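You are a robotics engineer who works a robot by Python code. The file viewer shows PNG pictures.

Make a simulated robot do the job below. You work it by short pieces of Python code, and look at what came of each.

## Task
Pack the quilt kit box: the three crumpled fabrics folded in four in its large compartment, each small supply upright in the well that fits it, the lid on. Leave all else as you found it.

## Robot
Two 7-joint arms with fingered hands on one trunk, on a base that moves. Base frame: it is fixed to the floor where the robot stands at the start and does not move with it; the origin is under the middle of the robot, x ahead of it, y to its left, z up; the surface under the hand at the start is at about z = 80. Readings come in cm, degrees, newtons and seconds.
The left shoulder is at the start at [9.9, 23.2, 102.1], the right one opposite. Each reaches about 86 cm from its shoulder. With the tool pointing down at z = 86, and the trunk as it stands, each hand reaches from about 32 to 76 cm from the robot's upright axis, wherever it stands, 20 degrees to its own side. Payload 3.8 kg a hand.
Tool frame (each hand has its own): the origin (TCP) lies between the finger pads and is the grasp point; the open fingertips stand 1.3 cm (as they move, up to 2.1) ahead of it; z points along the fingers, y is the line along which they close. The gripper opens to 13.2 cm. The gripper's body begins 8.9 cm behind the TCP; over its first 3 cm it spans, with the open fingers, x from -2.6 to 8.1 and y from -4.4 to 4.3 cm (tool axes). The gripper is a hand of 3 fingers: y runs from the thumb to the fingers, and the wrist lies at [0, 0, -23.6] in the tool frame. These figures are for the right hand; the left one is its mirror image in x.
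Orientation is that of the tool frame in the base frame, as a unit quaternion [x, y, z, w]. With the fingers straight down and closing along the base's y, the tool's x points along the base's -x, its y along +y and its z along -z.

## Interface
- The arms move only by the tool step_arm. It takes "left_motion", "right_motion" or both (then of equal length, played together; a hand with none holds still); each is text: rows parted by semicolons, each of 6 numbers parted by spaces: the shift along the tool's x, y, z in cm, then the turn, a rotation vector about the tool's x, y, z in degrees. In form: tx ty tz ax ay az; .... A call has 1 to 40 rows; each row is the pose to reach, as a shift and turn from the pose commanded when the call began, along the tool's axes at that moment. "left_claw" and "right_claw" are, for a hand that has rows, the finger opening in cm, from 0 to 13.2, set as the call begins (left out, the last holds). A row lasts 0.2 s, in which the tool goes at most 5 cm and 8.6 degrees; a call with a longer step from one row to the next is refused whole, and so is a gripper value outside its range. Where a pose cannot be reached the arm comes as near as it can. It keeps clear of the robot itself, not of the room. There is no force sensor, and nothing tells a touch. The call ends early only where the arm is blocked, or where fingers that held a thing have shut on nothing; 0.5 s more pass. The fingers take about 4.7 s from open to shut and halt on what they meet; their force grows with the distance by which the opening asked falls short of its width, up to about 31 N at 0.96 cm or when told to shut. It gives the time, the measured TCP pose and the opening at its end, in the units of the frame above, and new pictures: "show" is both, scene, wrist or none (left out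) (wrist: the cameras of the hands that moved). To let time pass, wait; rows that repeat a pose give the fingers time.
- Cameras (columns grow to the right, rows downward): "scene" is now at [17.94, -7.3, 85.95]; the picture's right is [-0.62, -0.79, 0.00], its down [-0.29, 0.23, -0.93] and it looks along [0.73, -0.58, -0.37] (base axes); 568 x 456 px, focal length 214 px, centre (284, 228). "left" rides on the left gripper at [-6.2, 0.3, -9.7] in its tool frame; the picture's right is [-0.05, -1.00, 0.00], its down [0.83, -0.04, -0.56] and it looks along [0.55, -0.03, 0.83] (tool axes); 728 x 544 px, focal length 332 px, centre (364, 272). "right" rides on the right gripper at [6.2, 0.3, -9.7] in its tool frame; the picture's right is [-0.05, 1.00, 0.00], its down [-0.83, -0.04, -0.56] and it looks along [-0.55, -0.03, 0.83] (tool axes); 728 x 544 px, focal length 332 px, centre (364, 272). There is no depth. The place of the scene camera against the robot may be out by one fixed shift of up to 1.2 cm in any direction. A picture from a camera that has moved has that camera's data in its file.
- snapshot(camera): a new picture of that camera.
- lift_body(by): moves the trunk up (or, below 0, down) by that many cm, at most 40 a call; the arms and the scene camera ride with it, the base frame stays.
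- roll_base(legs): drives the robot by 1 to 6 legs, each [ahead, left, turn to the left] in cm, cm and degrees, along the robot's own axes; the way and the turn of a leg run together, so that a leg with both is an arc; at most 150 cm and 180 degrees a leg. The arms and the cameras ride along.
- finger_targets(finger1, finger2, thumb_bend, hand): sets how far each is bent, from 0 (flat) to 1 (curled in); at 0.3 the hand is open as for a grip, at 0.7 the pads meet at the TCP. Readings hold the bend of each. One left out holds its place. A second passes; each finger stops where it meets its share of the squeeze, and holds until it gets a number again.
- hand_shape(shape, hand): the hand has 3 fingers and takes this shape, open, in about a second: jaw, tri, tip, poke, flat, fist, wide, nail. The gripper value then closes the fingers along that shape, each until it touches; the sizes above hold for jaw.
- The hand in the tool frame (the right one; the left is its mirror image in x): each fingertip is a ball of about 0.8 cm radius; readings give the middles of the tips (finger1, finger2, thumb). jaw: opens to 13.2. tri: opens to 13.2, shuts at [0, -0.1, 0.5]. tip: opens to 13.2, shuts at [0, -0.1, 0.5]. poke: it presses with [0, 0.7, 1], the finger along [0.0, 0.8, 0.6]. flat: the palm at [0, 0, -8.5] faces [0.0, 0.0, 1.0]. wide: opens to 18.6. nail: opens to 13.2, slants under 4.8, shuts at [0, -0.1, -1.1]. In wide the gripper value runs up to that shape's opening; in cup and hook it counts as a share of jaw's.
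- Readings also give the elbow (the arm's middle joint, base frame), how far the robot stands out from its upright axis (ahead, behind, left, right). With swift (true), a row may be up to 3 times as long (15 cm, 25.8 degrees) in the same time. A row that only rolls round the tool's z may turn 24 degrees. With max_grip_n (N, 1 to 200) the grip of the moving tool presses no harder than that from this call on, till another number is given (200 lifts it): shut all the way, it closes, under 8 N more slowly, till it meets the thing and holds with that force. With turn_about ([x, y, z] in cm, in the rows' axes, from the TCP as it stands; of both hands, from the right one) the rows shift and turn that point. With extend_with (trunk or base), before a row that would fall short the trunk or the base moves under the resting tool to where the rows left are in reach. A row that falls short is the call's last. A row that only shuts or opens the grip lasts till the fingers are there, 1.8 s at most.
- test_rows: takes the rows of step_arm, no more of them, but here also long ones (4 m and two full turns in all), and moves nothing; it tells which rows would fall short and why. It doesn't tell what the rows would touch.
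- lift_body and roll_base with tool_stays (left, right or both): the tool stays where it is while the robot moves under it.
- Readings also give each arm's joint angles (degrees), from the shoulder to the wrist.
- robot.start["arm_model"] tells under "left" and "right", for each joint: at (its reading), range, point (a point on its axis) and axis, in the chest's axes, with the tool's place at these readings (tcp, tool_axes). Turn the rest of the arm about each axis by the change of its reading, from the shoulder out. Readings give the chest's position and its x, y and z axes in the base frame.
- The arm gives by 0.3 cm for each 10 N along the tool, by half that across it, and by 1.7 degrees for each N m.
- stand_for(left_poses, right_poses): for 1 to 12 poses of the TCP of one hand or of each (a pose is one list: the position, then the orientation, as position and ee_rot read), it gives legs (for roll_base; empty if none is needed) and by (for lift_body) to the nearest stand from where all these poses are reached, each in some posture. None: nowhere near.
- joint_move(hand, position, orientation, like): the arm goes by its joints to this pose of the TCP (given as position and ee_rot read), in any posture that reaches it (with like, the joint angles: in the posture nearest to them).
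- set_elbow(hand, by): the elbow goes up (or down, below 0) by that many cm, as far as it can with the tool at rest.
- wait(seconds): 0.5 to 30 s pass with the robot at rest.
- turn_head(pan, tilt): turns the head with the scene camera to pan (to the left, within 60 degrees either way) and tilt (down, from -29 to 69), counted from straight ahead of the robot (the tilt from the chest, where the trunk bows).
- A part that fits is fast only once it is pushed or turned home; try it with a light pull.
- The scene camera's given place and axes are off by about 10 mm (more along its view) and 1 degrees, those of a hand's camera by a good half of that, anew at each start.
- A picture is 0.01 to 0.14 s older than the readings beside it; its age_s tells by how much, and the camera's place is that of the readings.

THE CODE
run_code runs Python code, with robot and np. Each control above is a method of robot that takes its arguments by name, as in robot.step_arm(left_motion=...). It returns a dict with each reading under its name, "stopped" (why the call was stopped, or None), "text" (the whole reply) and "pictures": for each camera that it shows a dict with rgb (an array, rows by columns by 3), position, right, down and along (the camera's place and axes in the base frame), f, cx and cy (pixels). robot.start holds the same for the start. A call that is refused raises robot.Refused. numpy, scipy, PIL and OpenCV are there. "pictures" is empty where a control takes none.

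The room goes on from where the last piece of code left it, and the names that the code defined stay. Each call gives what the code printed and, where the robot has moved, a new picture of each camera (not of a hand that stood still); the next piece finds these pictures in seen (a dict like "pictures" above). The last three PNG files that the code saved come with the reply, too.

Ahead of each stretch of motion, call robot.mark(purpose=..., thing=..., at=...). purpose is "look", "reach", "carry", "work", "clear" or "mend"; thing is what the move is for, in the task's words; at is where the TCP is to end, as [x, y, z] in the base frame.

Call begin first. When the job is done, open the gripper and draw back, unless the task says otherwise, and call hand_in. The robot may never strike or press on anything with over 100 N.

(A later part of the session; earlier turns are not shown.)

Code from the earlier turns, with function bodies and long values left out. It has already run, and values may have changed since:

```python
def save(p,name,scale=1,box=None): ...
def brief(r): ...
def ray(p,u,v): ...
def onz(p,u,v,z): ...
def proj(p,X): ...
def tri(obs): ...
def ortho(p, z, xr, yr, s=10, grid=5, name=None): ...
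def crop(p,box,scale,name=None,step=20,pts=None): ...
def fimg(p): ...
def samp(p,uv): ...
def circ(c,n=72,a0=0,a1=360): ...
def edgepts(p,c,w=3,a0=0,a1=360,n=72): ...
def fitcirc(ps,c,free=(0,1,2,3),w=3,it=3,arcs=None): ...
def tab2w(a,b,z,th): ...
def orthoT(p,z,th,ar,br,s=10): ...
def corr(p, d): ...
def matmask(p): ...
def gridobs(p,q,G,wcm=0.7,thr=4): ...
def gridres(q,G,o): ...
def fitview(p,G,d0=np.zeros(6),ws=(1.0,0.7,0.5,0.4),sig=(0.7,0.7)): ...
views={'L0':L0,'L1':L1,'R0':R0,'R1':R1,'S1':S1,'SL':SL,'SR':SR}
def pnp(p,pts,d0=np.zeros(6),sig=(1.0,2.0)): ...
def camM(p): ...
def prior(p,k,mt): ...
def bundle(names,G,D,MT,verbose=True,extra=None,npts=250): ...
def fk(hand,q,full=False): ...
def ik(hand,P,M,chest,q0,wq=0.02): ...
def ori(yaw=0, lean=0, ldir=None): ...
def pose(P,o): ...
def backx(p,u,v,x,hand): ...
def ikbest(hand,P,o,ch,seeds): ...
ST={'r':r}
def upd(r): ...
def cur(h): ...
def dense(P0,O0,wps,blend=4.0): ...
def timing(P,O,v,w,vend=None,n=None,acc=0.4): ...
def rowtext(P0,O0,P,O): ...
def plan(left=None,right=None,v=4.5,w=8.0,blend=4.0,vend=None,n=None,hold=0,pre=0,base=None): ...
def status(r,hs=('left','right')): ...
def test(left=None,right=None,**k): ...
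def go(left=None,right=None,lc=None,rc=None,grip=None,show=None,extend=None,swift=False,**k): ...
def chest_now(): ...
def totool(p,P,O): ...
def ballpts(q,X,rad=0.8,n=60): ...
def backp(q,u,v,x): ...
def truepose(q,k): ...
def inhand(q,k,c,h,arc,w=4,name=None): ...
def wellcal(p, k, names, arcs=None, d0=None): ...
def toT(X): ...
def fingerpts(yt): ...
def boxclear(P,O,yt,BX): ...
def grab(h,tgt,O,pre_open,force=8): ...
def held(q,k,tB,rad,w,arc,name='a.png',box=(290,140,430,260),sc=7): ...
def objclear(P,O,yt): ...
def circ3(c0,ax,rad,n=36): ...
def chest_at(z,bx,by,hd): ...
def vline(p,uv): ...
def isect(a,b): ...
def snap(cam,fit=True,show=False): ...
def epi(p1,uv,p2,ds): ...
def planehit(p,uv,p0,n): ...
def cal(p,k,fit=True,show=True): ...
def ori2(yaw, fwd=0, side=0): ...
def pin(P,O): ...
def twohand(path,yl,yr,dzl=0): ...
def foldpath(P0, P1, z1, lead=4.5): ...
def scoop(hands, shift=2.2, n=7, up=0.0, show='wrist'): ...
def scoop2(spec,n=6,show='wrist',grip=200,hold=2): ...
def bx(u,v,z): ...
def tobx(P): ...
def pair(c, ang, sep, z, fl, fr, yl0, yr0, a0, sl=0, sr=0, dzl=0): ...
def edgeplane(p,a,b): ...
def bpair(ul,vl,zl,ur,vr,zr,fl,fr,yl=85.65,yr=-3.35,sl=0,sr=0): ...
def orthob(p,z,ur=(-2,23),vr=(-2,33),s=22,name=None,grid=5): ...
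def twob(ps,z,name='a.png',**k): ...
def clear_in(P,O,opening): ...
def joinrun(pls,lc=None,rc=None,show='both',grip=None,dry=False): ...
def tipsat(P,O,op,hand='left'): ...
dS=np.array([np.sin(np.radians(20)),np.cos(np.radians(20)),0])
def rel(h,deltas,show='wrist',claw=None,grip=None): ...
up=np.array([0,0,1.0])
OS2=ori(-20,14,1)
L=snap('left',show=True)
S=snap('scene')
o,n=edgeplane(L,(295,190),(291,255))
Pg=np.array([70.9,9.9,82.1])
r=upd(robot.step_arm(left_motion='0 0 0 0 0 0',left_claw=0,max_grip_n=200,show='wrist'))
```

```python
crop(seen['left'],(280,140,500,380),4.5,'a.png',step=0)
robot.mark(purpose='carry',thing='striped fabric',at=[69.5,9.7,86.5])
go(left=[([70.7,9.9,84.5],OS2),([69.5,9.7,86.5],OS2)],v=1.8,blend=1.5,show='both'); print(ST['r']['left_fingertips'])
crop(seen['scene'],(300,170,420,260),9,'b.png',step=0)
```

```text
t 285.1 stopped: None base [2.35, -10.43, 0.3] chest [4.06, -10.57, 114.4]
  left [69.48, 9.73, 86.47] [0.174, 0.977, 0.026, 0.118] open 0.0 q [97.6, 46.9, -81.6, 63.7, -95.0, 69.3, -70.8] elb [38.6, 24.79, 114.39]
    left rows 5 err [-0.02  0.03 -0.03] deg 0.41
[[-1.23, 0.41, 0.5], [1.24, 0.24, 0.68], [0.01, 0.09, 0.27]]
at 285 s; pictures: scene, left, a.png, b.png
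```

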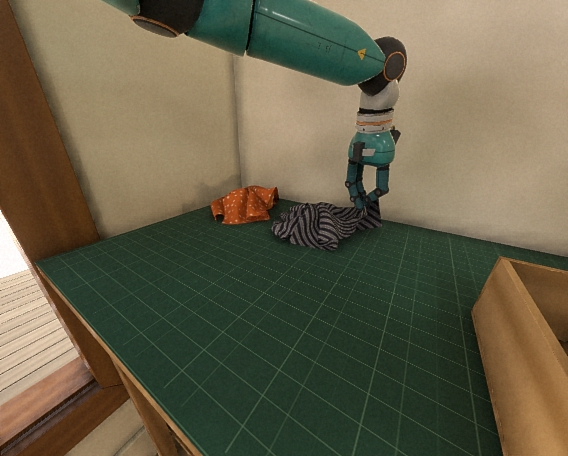

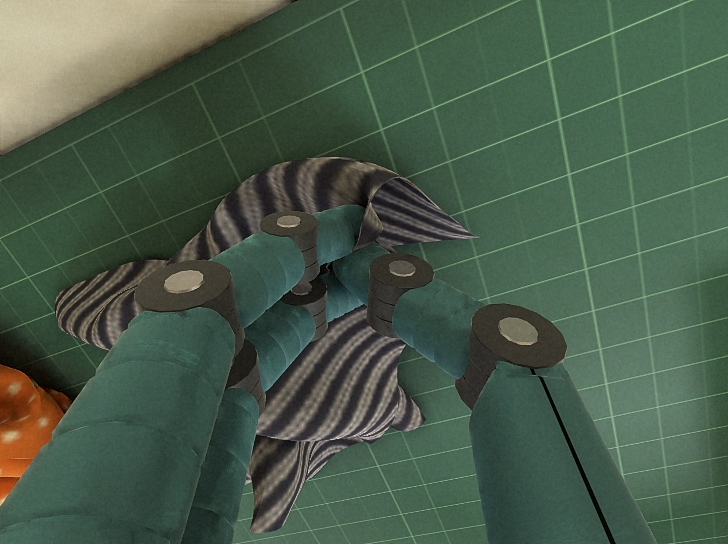

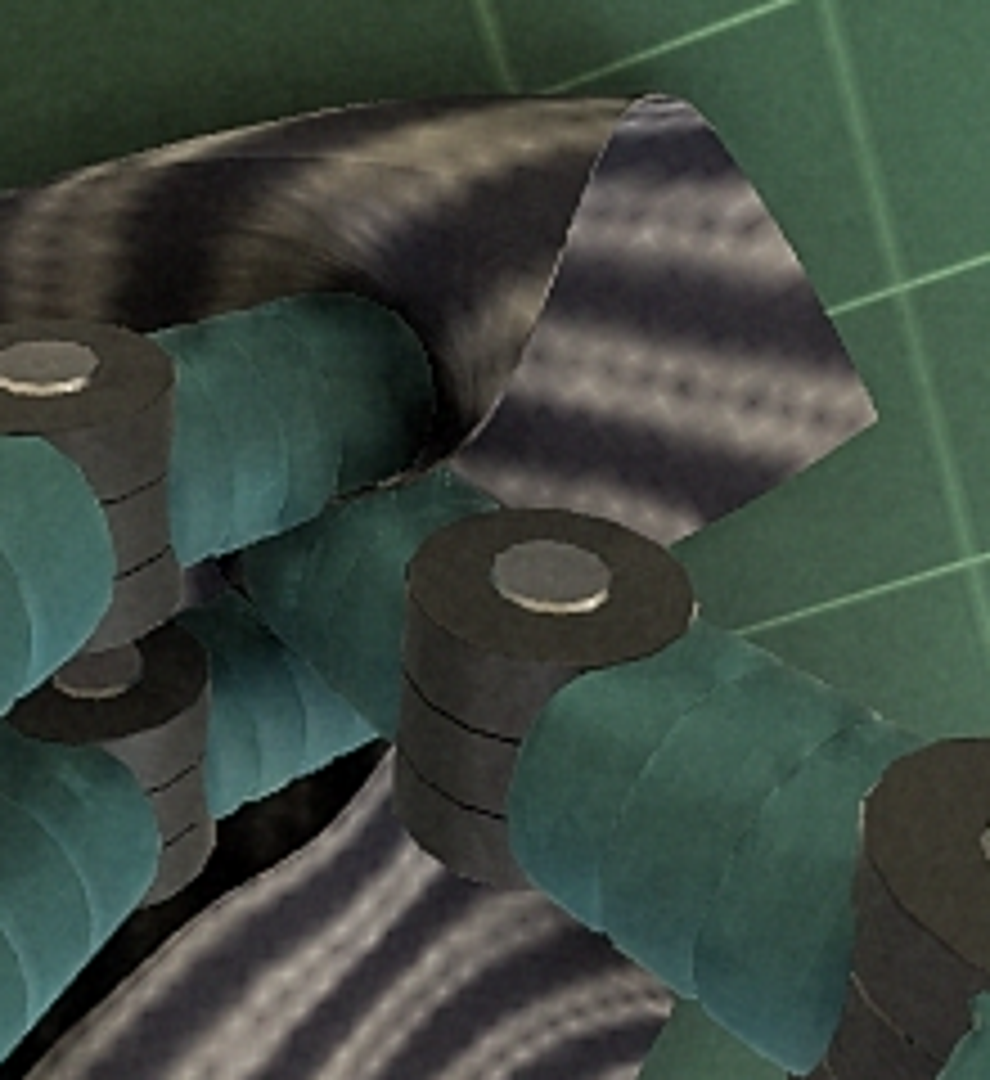

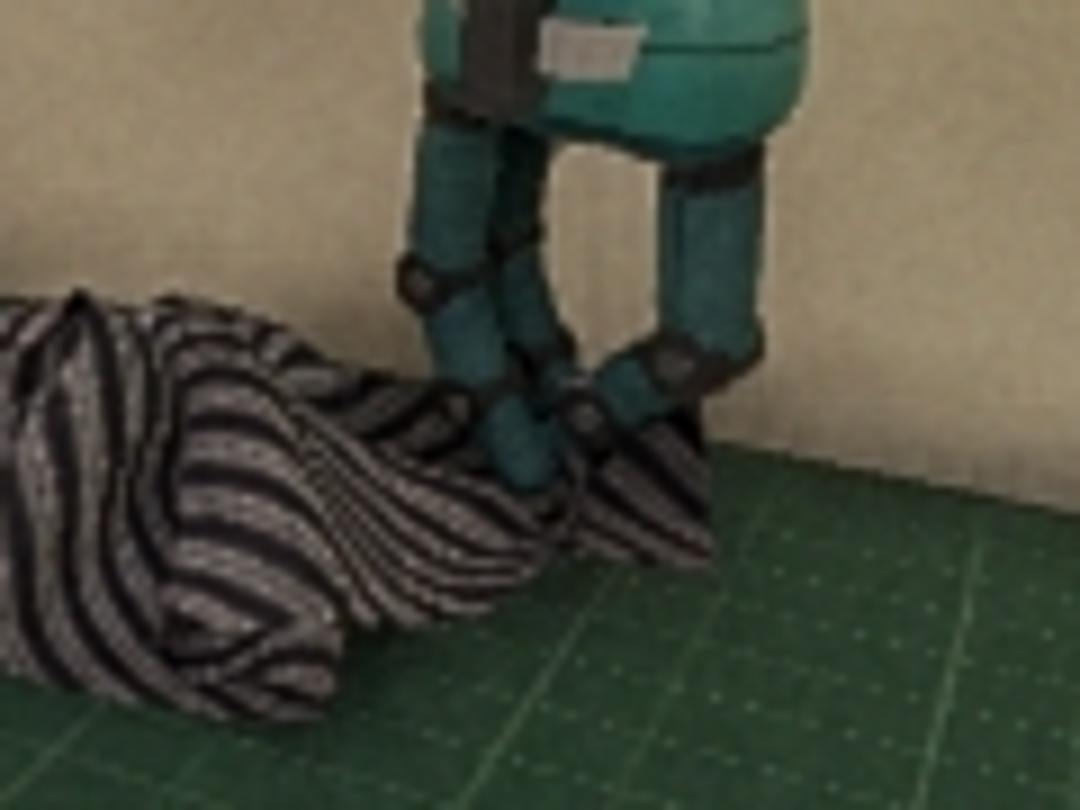

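```python
OR1=ori(-90,48,90)
wl=[([64,10,92],OS2),([52,11,103],ori(-20,14,1))]
wr=[([48,-28,101],ori(-35,15,90)),([49,-9,101],OR1)]
r=test(left=wl,right=wr,v=3.0)
if 'every row' in r['text']:
    robot.mark(purpose='carry',thing='striped fabric',at=[52,11,103])
    go(left=wl,right=wr,v=3.0,vend=1.2,rc=2.8,show='both'); print(ST['r']['left_fingertips'])
```

```text
14 rows: every row is in reach
left fingertips at the last pose, as now bent (base frame): [[53.3, 10.9, 102.8], [51.1, 11.5, 102.1], [52.0, 10.9, 102.8]]
right fingertips at the last pose, as now bent (base frame): [[50.9, -7.7, 101.6], [50.9, -9.4, 99.9], [47.0, -8.7, 100.9]]
t 288.4 stopped: None base [2.35, -10.42, 0.3] chest [4.09, -10.55, 114.36]
  left [51.96, 10.94, 103.01] [0.169, 0.978, 0.024, 0.12] open 0.0 q [110.3, 75.7, -75.1, 113.1, -85.7, 85.0, -47.2] elb [29.81, 35.7, 124.41]
  right [48.89, -8.99, 101.08] [0.646, 0.645, 0.289, -0.29] open 2.65 q [93.0, 61.8, -65.7, 108.8, 114.1, -47.8, 59.6] elb [34.98, -53.1, 115.78]
    left rows 14 err [-0.04 -0.06  0.01] deg 0.4
    right rows 14 err [-0.11  0.01  0.08] deg 0.33
[[-1.23, 0.41, 0.5], [1.24, 0.24, 0.68], [0.01, 0.09, 0.27]]
at 289 s; pictures: scene, right, left
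```

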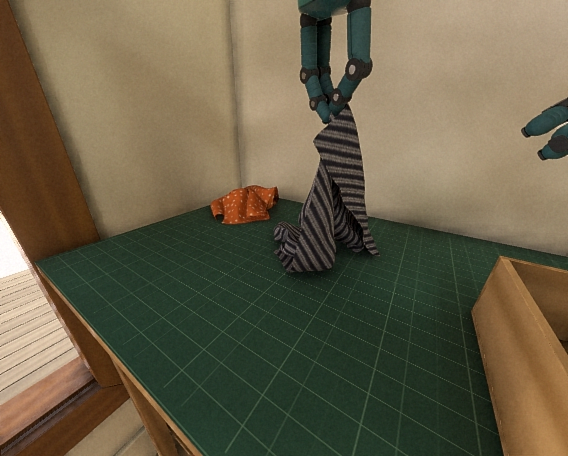

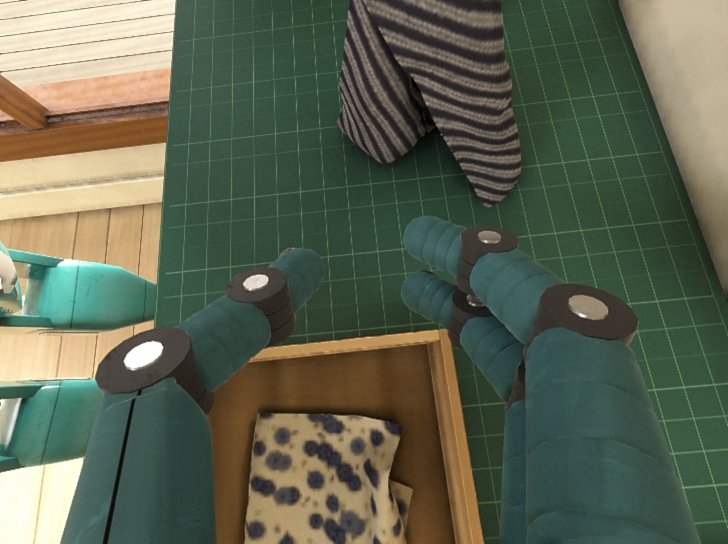

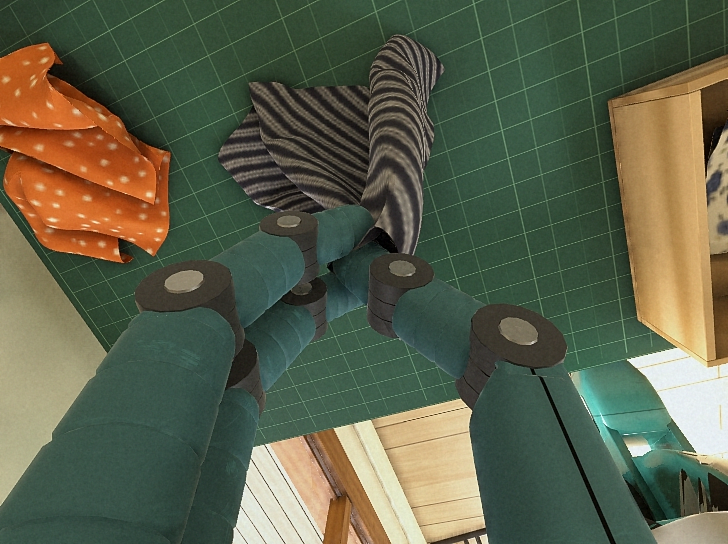

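```python
S=snap('scene'); L=snap('left'); Rr=snap('right')
crop(S,(260,90,400,290),6,'a.png',step=10); crop(Rr,(310,0,550,220),4.5,'b.png',step=20); crop(L,(200,20,470,290),4,'c.png',step=20)
views['Lo1']=L
```

```text
cal R dev [-0.33 -0.91  0.14 -0.07 -0.41 -0.17] n 1487 res 0.18 REJECTED
at 289 s; pictures: a.png, b.png, c.png
```

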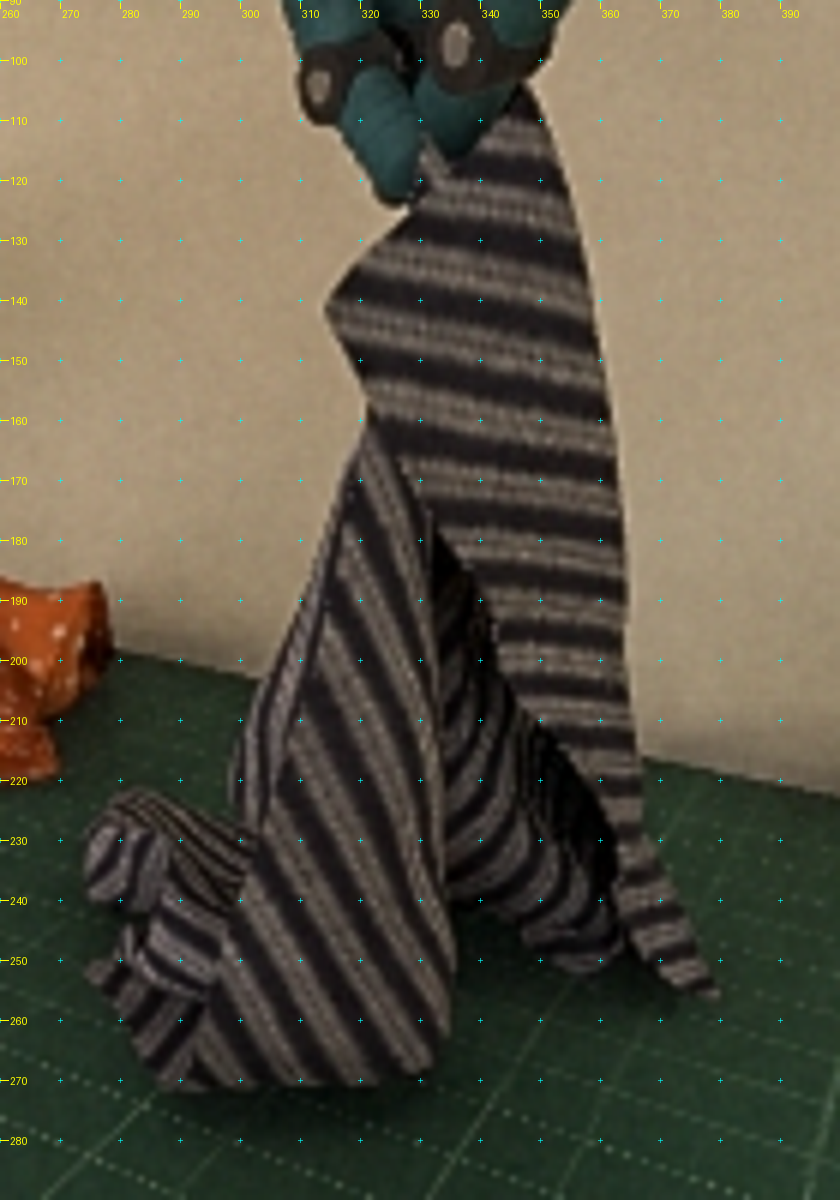

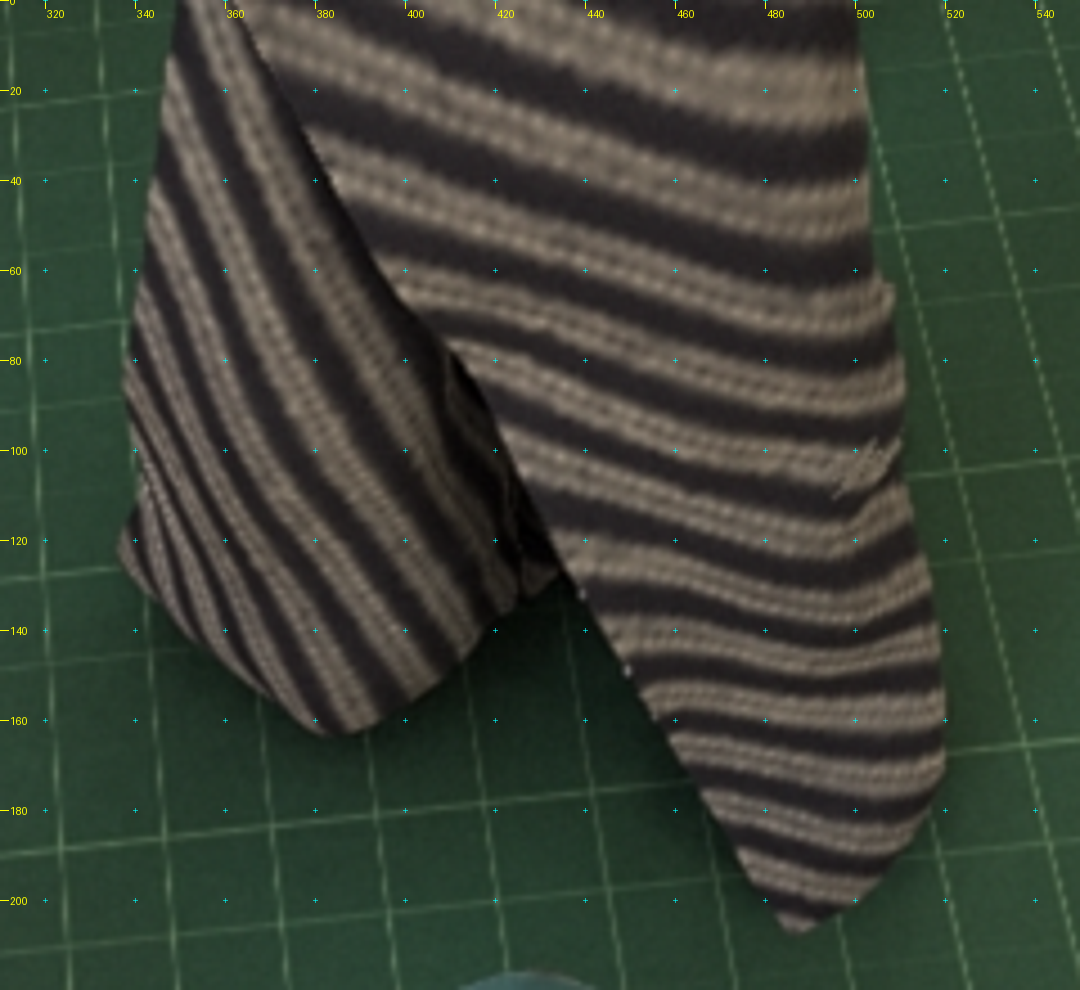

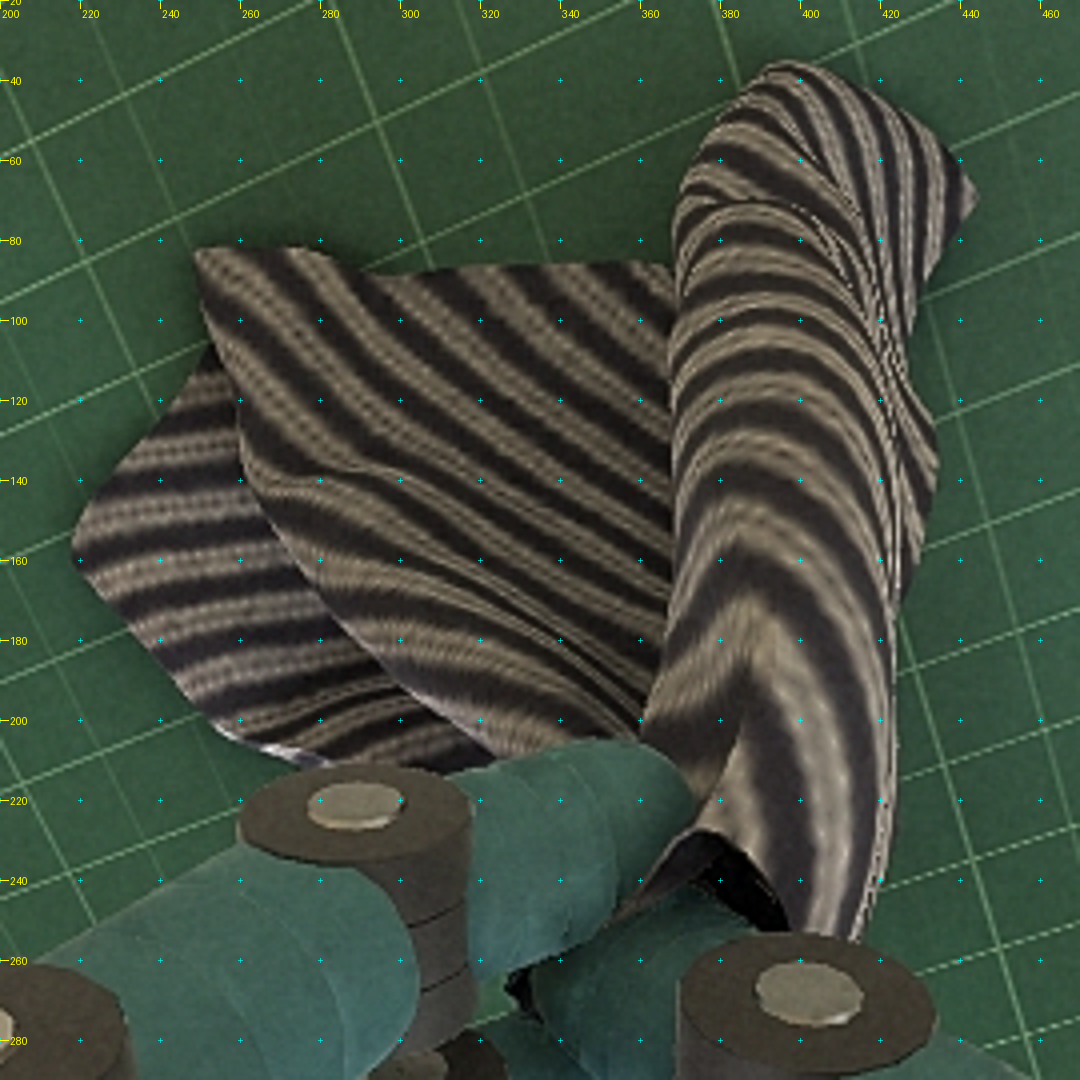

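```python
print('corner2',tri([(S,379.5,256),(Rr,486,207),(L,444,69)]))
o,n=edgeplane(Rr,(362,0),(482,203))
for uv in [(314,141),(321,157),(331,177),(343,203),(360,226),(365,248)]: print('e2',uv,planehit(S,uv,o,n))
o,n=edgeplane(Rr,(500,0),(519,160))
for uv in [(358,135),(362,170),(365,210)]: print('far silhouette',uv,planehit(S,uv,o,n))
print(S['position'],Rr['position'])
```

```text
corner2 (array([60.73,  2.85, 80.37]), [array([0.8, 0.2]), array([-3., -1.]), array([-0.6, -3.4])])
e2 (314, 141) [46.82 10.47 99.95]
e2 (321, 157) [48.02 10.02 98.12]
e2 (331, 177) [49.78  9.22 95.53]
e2 (343, 203) [52.45  8.12 91.52]
e2 (360, 226) [55.65  6.01 87.31]
e2 (365, 248) [58.82  5.32 82.08]
far silhouette (358, 135) [ 55.6    8.47 100.57]
far silhouette (362, 170) [57.92  7.84 95.57]
far silhouette (365, 210) [61.39  7.19 88.14]
[ 23.33  -2.67 101.08] [ 49.5  -12.04 112.23]
at 289 s; pictures: none, as the robot has not moved
```

```python
wl=[([53,11.5,112],ori2(5,22,0)),([54,12,122.5],ori2(62,30,0))]
r=test(left=wl,v=2.8)
if 'every row' in r['text']:
    robot.mark(purpose='carry',thing='striped fabric',at=[54,12,122.5])
    go(left=wl,v=2.8,vend=1.0,show='both'); print(ST['r']['left_fingertips'])
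    S=snap('scene'); Rr=snap('right',fit=False); save(Rr,'r.png'); crop(S,(250,0,420,280),4,'a.png',step=20)
```

```text
13 rows: every row is in reach
left fingertips at the last pose, as now bent (base frame): [[54.5, 13.3, 122.1], [53.7, 11.0, 121.6], [54.1, 12.0, 122.3]]
t 292.0 stopped: None base [2.35, -10.42, 0.3] chest [4.01, -10.58, 114.5]
  left [54.02, 11.98, 122.48] [-0.497, 0.828, -0.136, 0.222] open 0.0 q [128.4, 78.0, -69.6, 103.6, -83.3, 94.1, 27.6] elb [26.81, 34.9, 131.0]
    left rows 12 err [ 0.02 -0.02 -0.02] deg 0.31
[[-1.23, 0.41, 0.5], [1.2, -0.08, 0.48], [-0.03, 0.18, 0.15]]
at 292 s; pictures: scene, left, r.png, a.png
```

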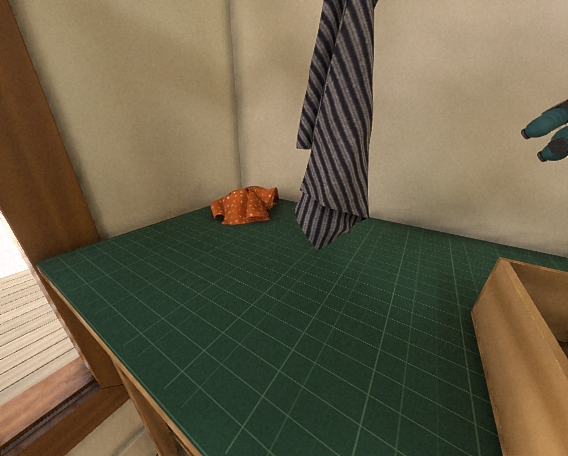

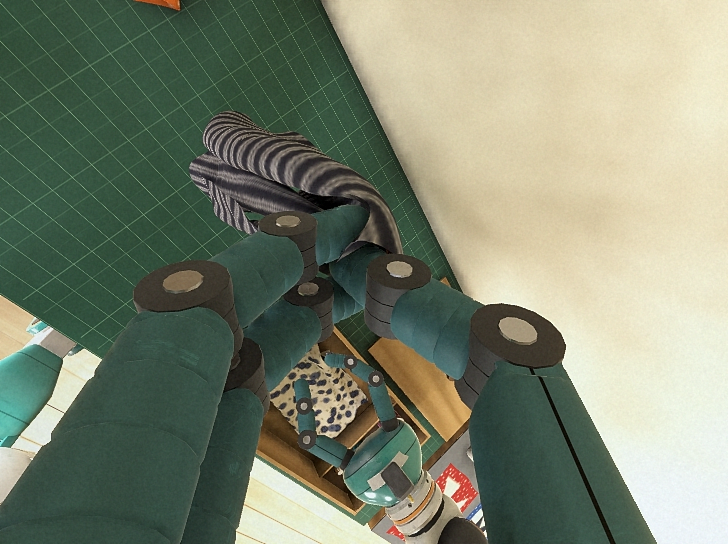

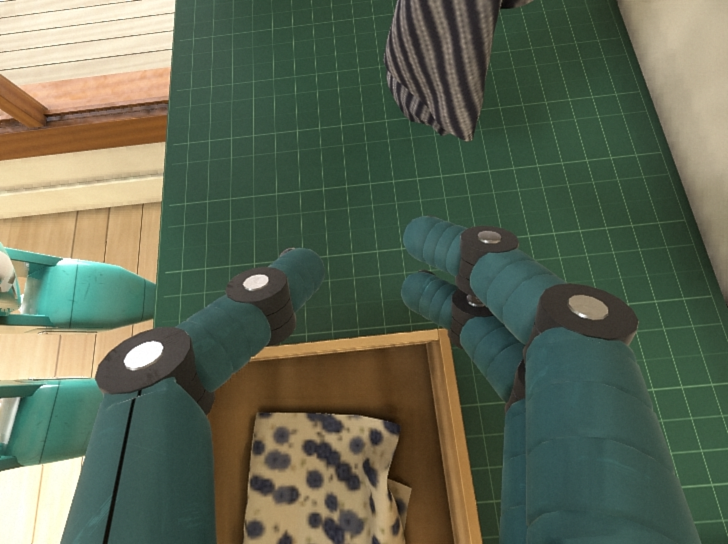

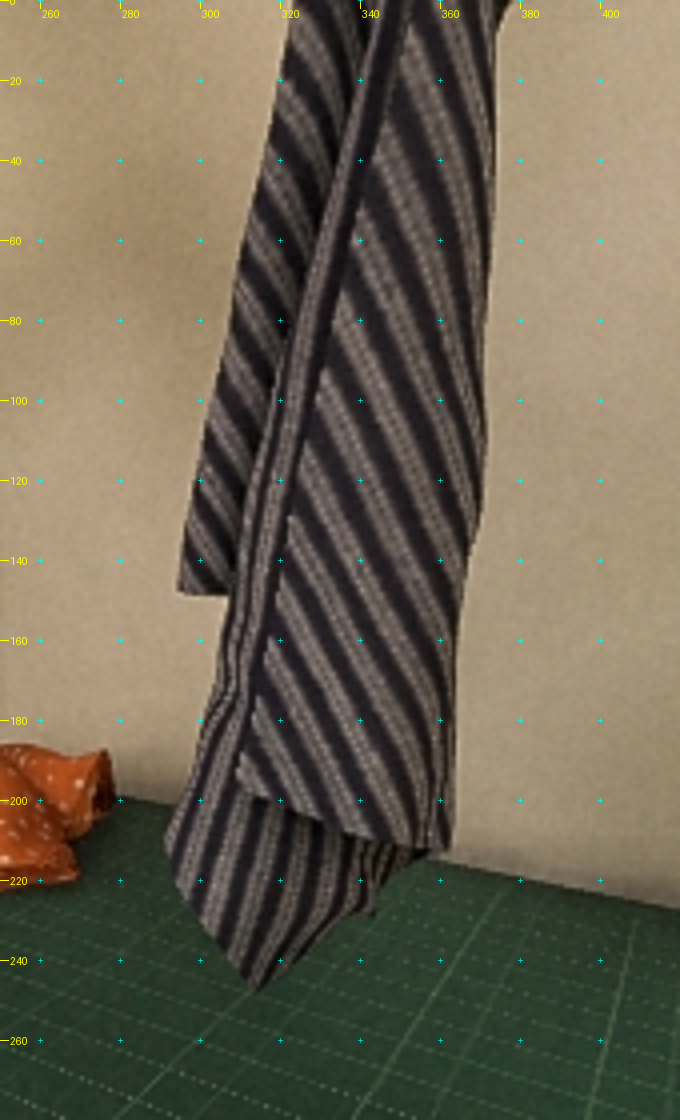

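```python
L=snap('left',fit=False)
crop(Rr,(370,0,560,160),5.5,'a.png',step=20); crop(L,(170,90,420,270),4.5,'b.png',step=20); crop(S,(280,130,380,260),8,'c.png',step=10)
for uv in [(313,248),(309,196),(362,213),(295,148),(291,212),(343,229)]:
    o,d=ray(S,*uv); print(uv,[( (o+d*t).round(1).tolist(), proj(Rr,o+d*t).round().tolist(),proj(L,o+d*t).round().tolist()) for t in (30,35,40)])
```

```text
(313, 248) [([46.5, 9.3, 86.4], [338.0, 118.0], [193.0, 235.0]), ([50.4, 11.3, 83.9], [380.0, 117.0], [208.0, 202.0]), ([54.2, 13.3, 81.5], [415.0, 115.0], [222.0, 171.0])]
(309, 196) [([48.4, 11.6, 93.0], [354.0, 29.0], [196.0, 220.0]), ([52.6, 13.9, 91.6], [408.0, 19.0], [214.0, 178.0]), ([56.8, 16.3, 90.2], [454.0, 11.0], [232.0, 138.0])]
(362, 213) [([50.7, 4.7, 91.4], [388.0, 121.0], [250.0, 254.0]), ([55.3, 6.0, 89.8], [445.0, 119.0], [273.0, 222.0]), ([59.8, 7.2, 88.2], [495.0, 118.0], [294.0, 193.0])]
(295, 148) [([48.2, 14.0, 99.1], [342.0, -104.0], [176.0, 210.0]), ([52.3, 16.8, 98.7], [411.0, -132.0], [196.0, 156.0]), ([56.5, 19.5, 98.4], [473.0, -158.0], [217.0, 101.0])]
(291, 212) [([46.6, 13.2, 90.8], [333.0, 40.0], [169.0, 214.0]), ([50.4, 15.8, 89.0], [379.0, 32.0], [184.0, 172.0]), ([54.3, 18.5, 87.3], [419.0, 25.0], [198.0, 132.0])]
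(343, 229) [([49.3, 6.4, 89.1], [368.0, 123.0], [229.0, 245.0]), ([53.6, 7.9, 87.1], [418.0, 122.0], [249.0, 213.0]), ([57.9, 9.5, 85.1], [460.0, 121.0], [267.0, 184.0])]
at 296 s; pictures: a.png, b.png, c.png
```

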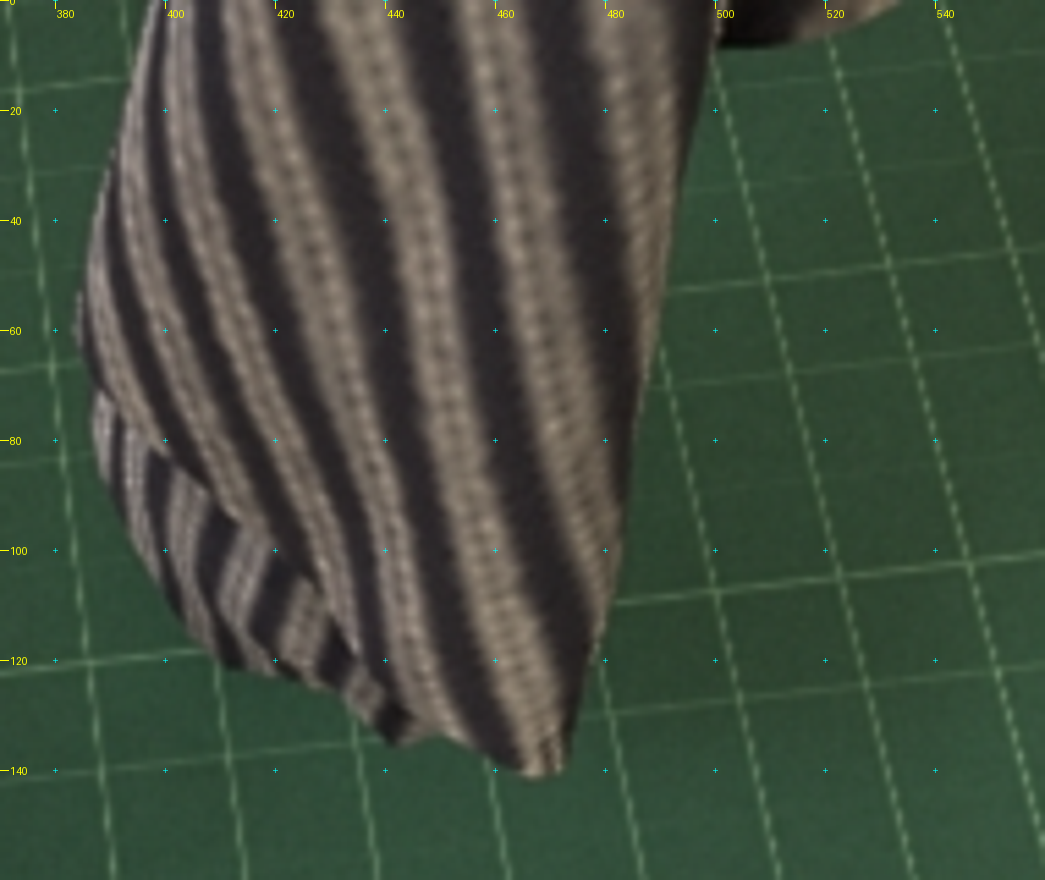

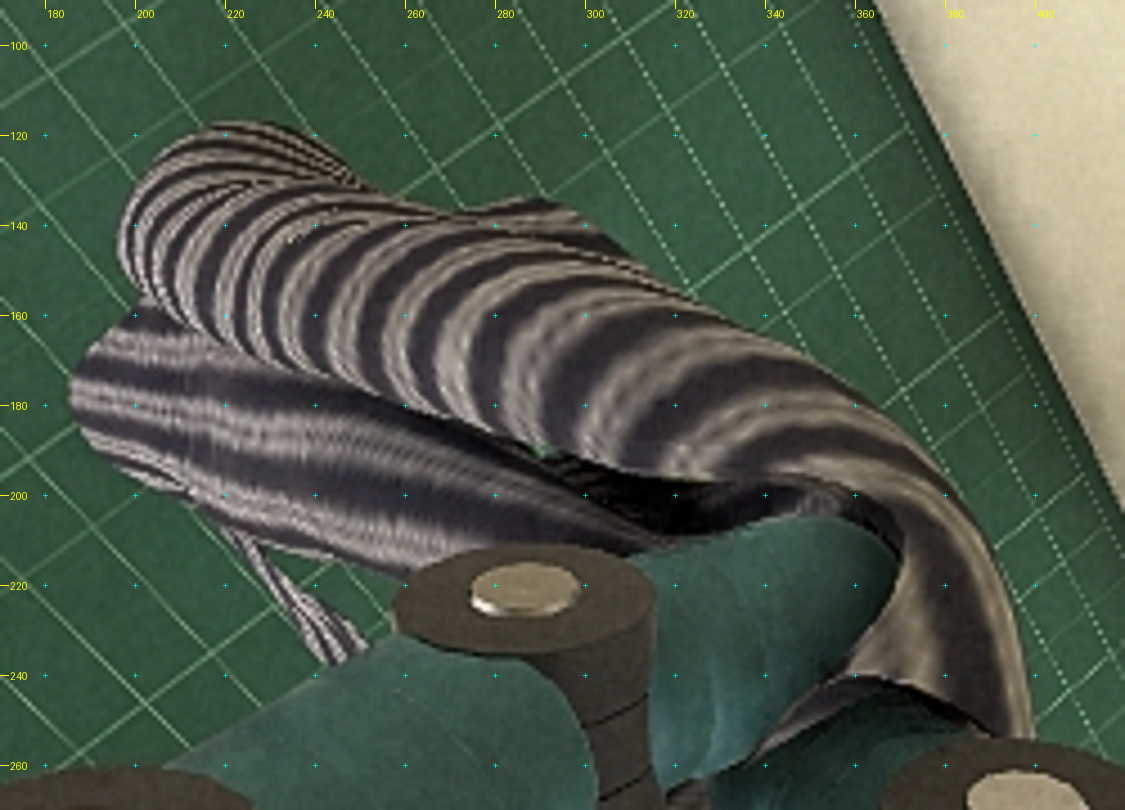

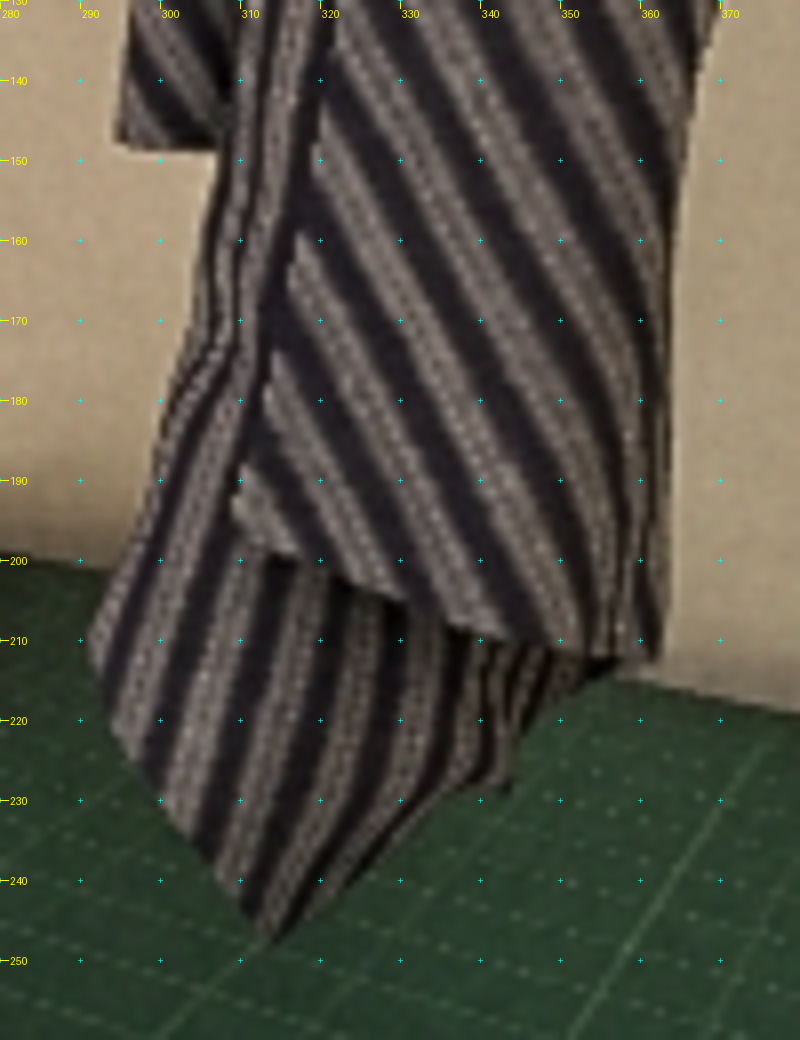

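```python
print(tri([(L,290,135),(Rr,535,-3)]))
for z in (94,96,98,100): 
    P_=onz(L,290,135,z); print(P_,proj(Rr,P_),proj(S,P_))
for y in (12,15,18): print(planehit(Rr,(505,8),np.array([0,y,0]),np.array([0,1,0])),planehit(Rr,(533,0),np.array([0,y,0]),np.array([0,1,0])))
print(tri([(S,313,248),(Rr,411,122)]),tri([(S,309,196),(Rr,384,58)]),tri([(S,362,213),(Rr,468,141)]))
```

```text
(array([62.03, 13.82, 92.84]), [array([-0.3,  0.1]), array([ 0.5, -0.1])])
[61.76 13.91 94.  ] [538.89 -20.9 ] [334.79 173.02]
[61.23 14.1  96.  ] [544.52 -56.01] [333.89 162.16]
[60.7  14.28 98.  ] [551.21 -97.69] [332.93 150.65]
[ 60.17  14.46 100.  ] [ 559.28 -147.98] [331.92 138.43]
[59.29 12.   93.56] [61.06 12.   94.01]
[60.52 15.   91.22] [62.51 15.   91.73]
[61.74 18.   88.89] [63.95 18.   89.45]
(array([53.79, 12.79, 81.55]), [array([1.1, 1.4]), array([ 0. , -3.3])]) (array([50.51, 11.89, 91.55]), [array([4.6, 5.9]), array([ -2.2, -16.5])]) (array([57.43,  5.83, 88.54]), [array([3.8, 3.7]), array([  0.6, -11.2])])
at 296 s; pictures: none, as the robot has not moved
```

```python
OLh=ori2(20,30,0); OR1=ori(-95,58,85)
wl=[([52,12,123],OLh)]; wr=[([57.5,-2.5,96],OR1)]
r=test(left=wl,right=wr,v=2.0,w=5)
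if 'every row' in r['text']:
    robot.mark(purpose='reach',thing='striped fabric',at=[57.5,-2.5,96])
    go(left=wl,right=wr,v=2.0,w=5,vend=0.8,show='both'); print(ST['r']['left_fingertips'])
    S=snap('scene'); Rr=snap('right',fit=False); L=snap('left',fit=False); crop(S,(270,100,450,270),5.5,'a.png',step=10)
```

```text
11 rows: every row is in reach
left fingertips at the last pose, as now bent (base frame): [[53.1, 12.9, 122.9], [51.3, 11.5, 122.0], [52.0, 12.2, 122.9]]
right fingertips at the last pose, as now bent (base frame): [[59.9, -1.5, 96.7], [59.7, -2.8, 94.7], [55.3, -1.8, 95.7]]
t 300.7 stopped: None base [2.35, -10.42, 0.3] chest [4.04, -10.56, 114.5]
  left [52.03, 12.03, 122.94] [-0.168, 0.952, -0.045, 0.251] open 0.0 q [128.8, 79.2, -67.7, 106.2, -81.5, 96.4, -12.7] elb [26.19, 35.28, 131.09]
  right [57.57, -2.49, 95.96] [0.645, 0.592, 0.356, -0.325] open 2.65 q [85.8, 44.7, -63.7, 86.7, 113.6, -41.1, 47.7] elb [38.0, -46.39, 108.9]
    left rows 10 err [ 0.03  0.03 -0.06] deg 0.45
    right rows 10 err [ 0.07  0.01 -0.04] deg 0.35
[[-1.14, 0.49, 0.61], [1.2, -0.08, 0.48], [0.08, 0.24, 0.13]]
at 301 s; pictures: scene, right, left, a.png
```

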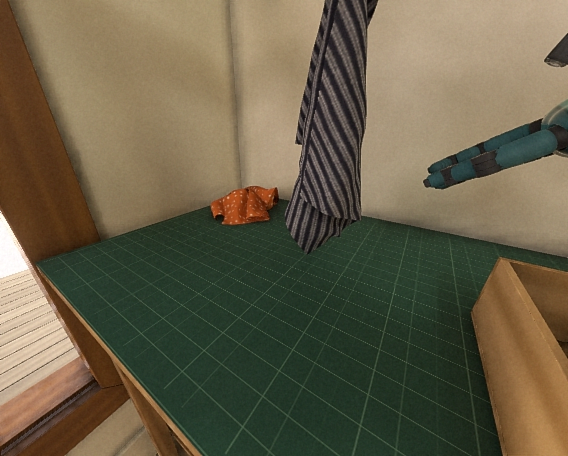

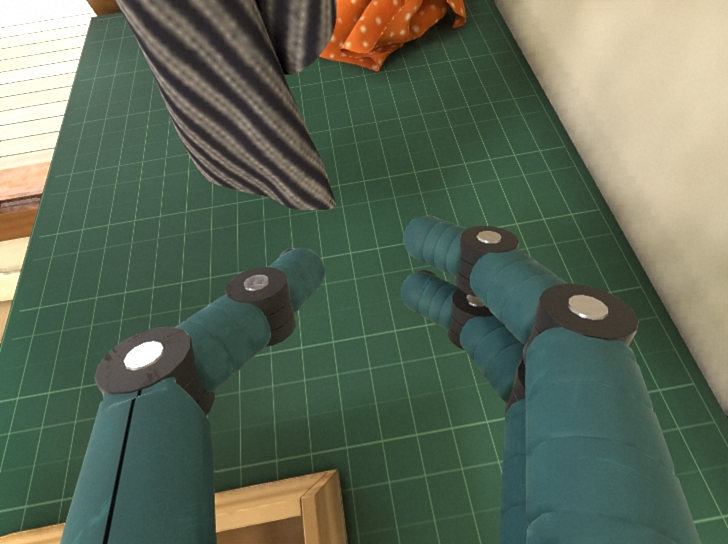

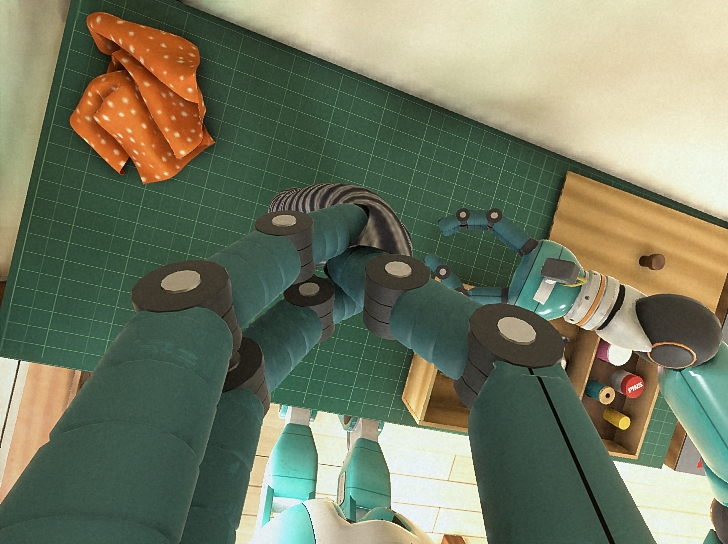

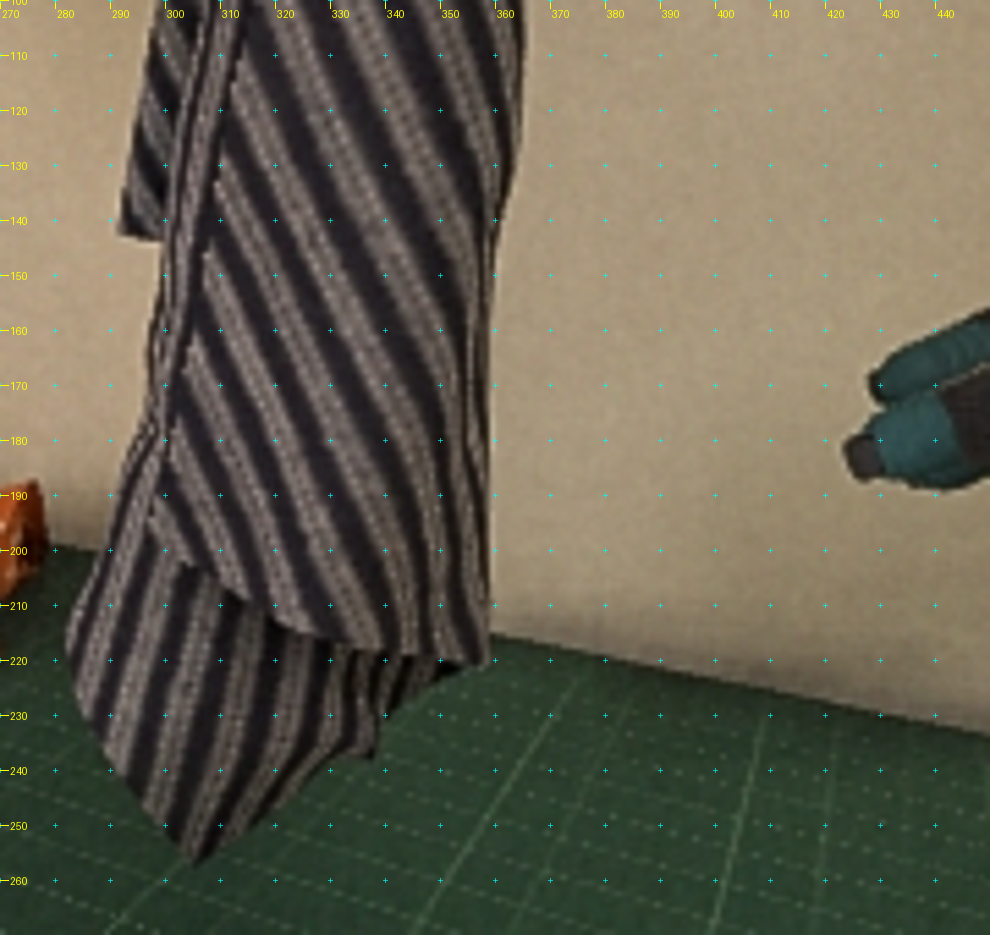

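```python
crop(Rr,(220,0,400,230),5,'a.png',step=10); crop(L,(250,160,450,300),5.5,'b.png',step=20); views['Lo2']=L
for uv in [(288,73),(300,72),(320,60),(335,35),(335,0)]:
    print(uv,[planehit(Rr,uv,np.array([0,y,0]),np.array([0,1,0])).round(1) for y in (8,11,14)])
print(tri([(S,358,221),(Rr,333,208)]))
```

```text
(288, 73) [array([55.2,  8. , 96. ]), array([54.7, 11. , 94. ]), array([54.2, 14. , 91.9])]
(300, 72) [array([55.7,  8. , 96. ]), array([55.3, 11. , 93.9]), array([54.9, 14. , 91.9])]
(320, 60) [array([56.8,  8. , 96.5]), array([56.6, 11. , 94.5]), array([56.4, 14. , 92.5])]
(335, 35) [array([57.6,  8. , 97.5]), array([57.5, 11. , 95.7]), array([57.5, 14. , 93.9])]
(335, 0) [array([57.7,  8. , 98.8]), array([57.7, 11. , 97.3]), array([57.7, 14. , 95.8])]
(array([56.11,  6.3 , 87.84]), [array([1.5, 1.5]), array([-0.6, -5. ])])
at 301 s; pictures: a.png, b.png
```

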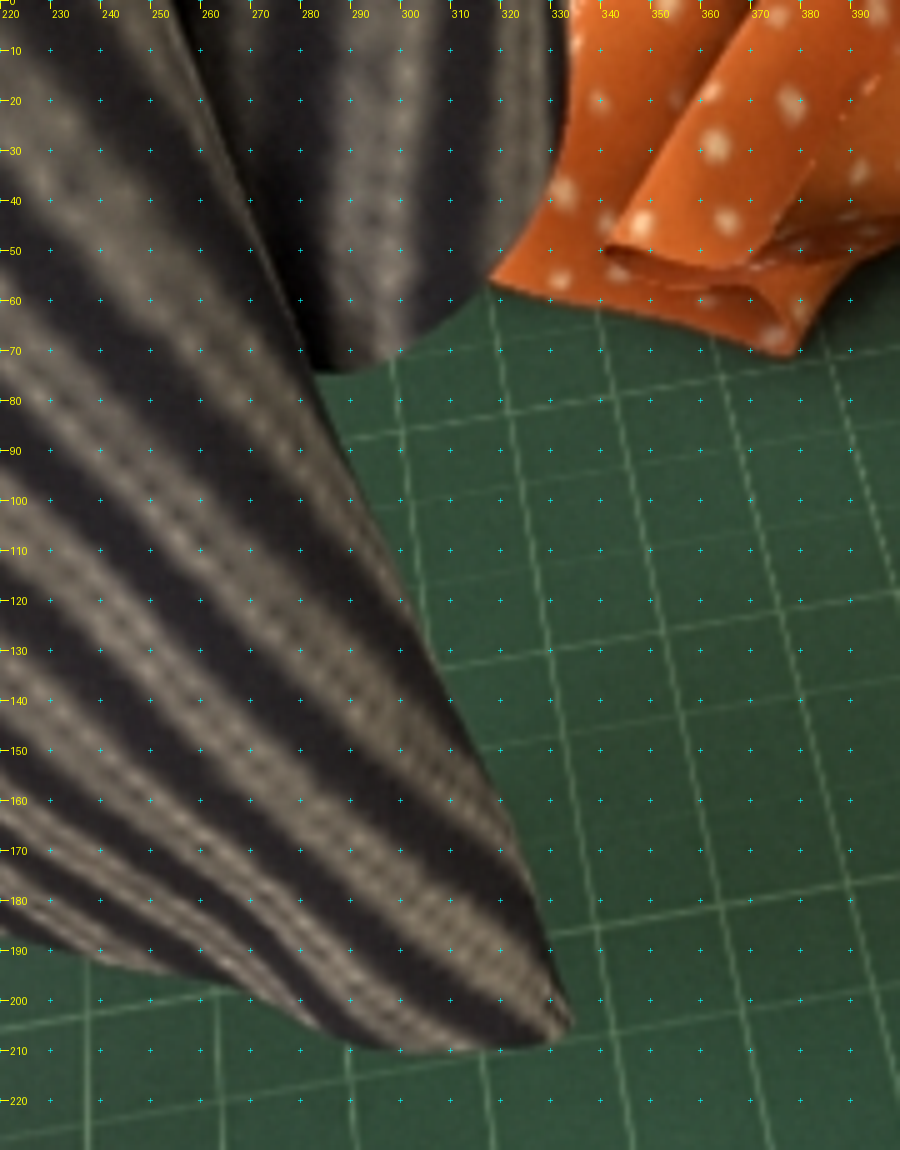

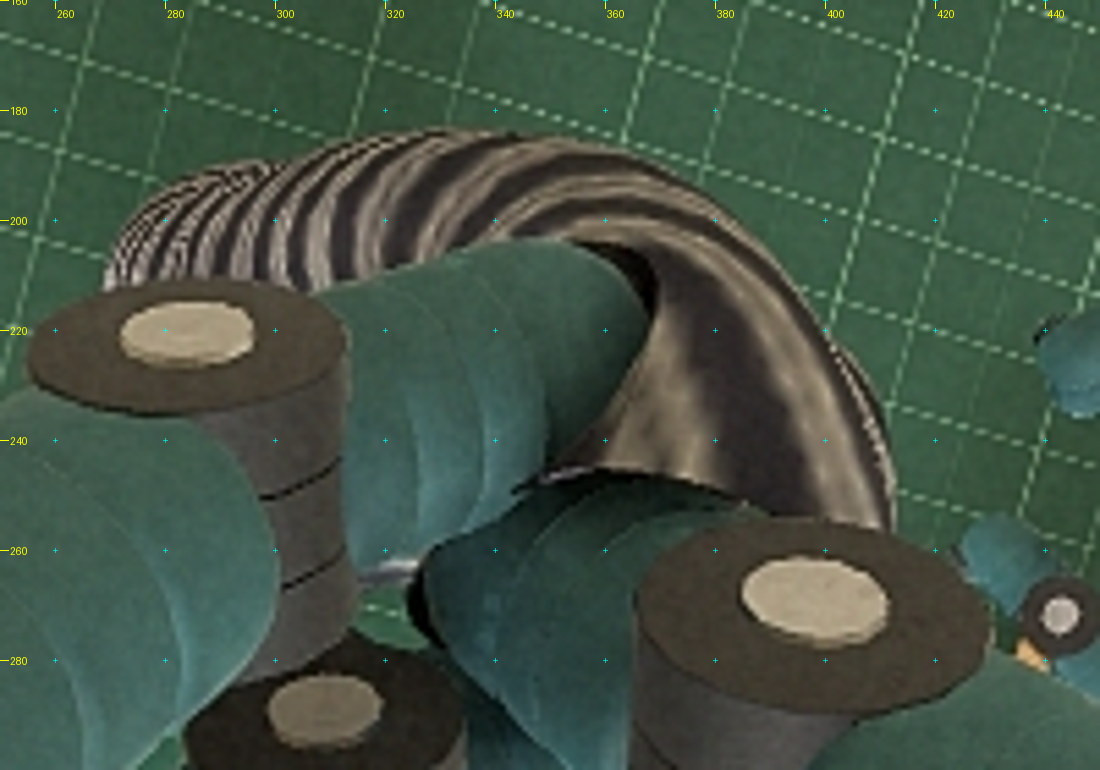

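```python
robot.mark(purpose='look',thing='striped fabric',at=[float(x) for x in cur('right')[0]])
r=upd(robot.turn_head(pan=30,tilt=-3))
S=snap('scene',show=True); save(S,'s.png'); uv=proj(S,cur('left')[0]); print(uv,S['position'])
crop(S,(int(uv[0])-70,max(0,int(uv[1])-60),int(uv[0])+90,int(uv[1])+110),6,'a.png',step=10)
```

```text
cal S dev [-0.02 -0.02  0.15 -0.04  0.   -0.21] n 882 res 0.15 
[288.52 123.44] [ 23.84  -3.94 106.87]
at 303 s; pictures: scene, s.png, a.png
```

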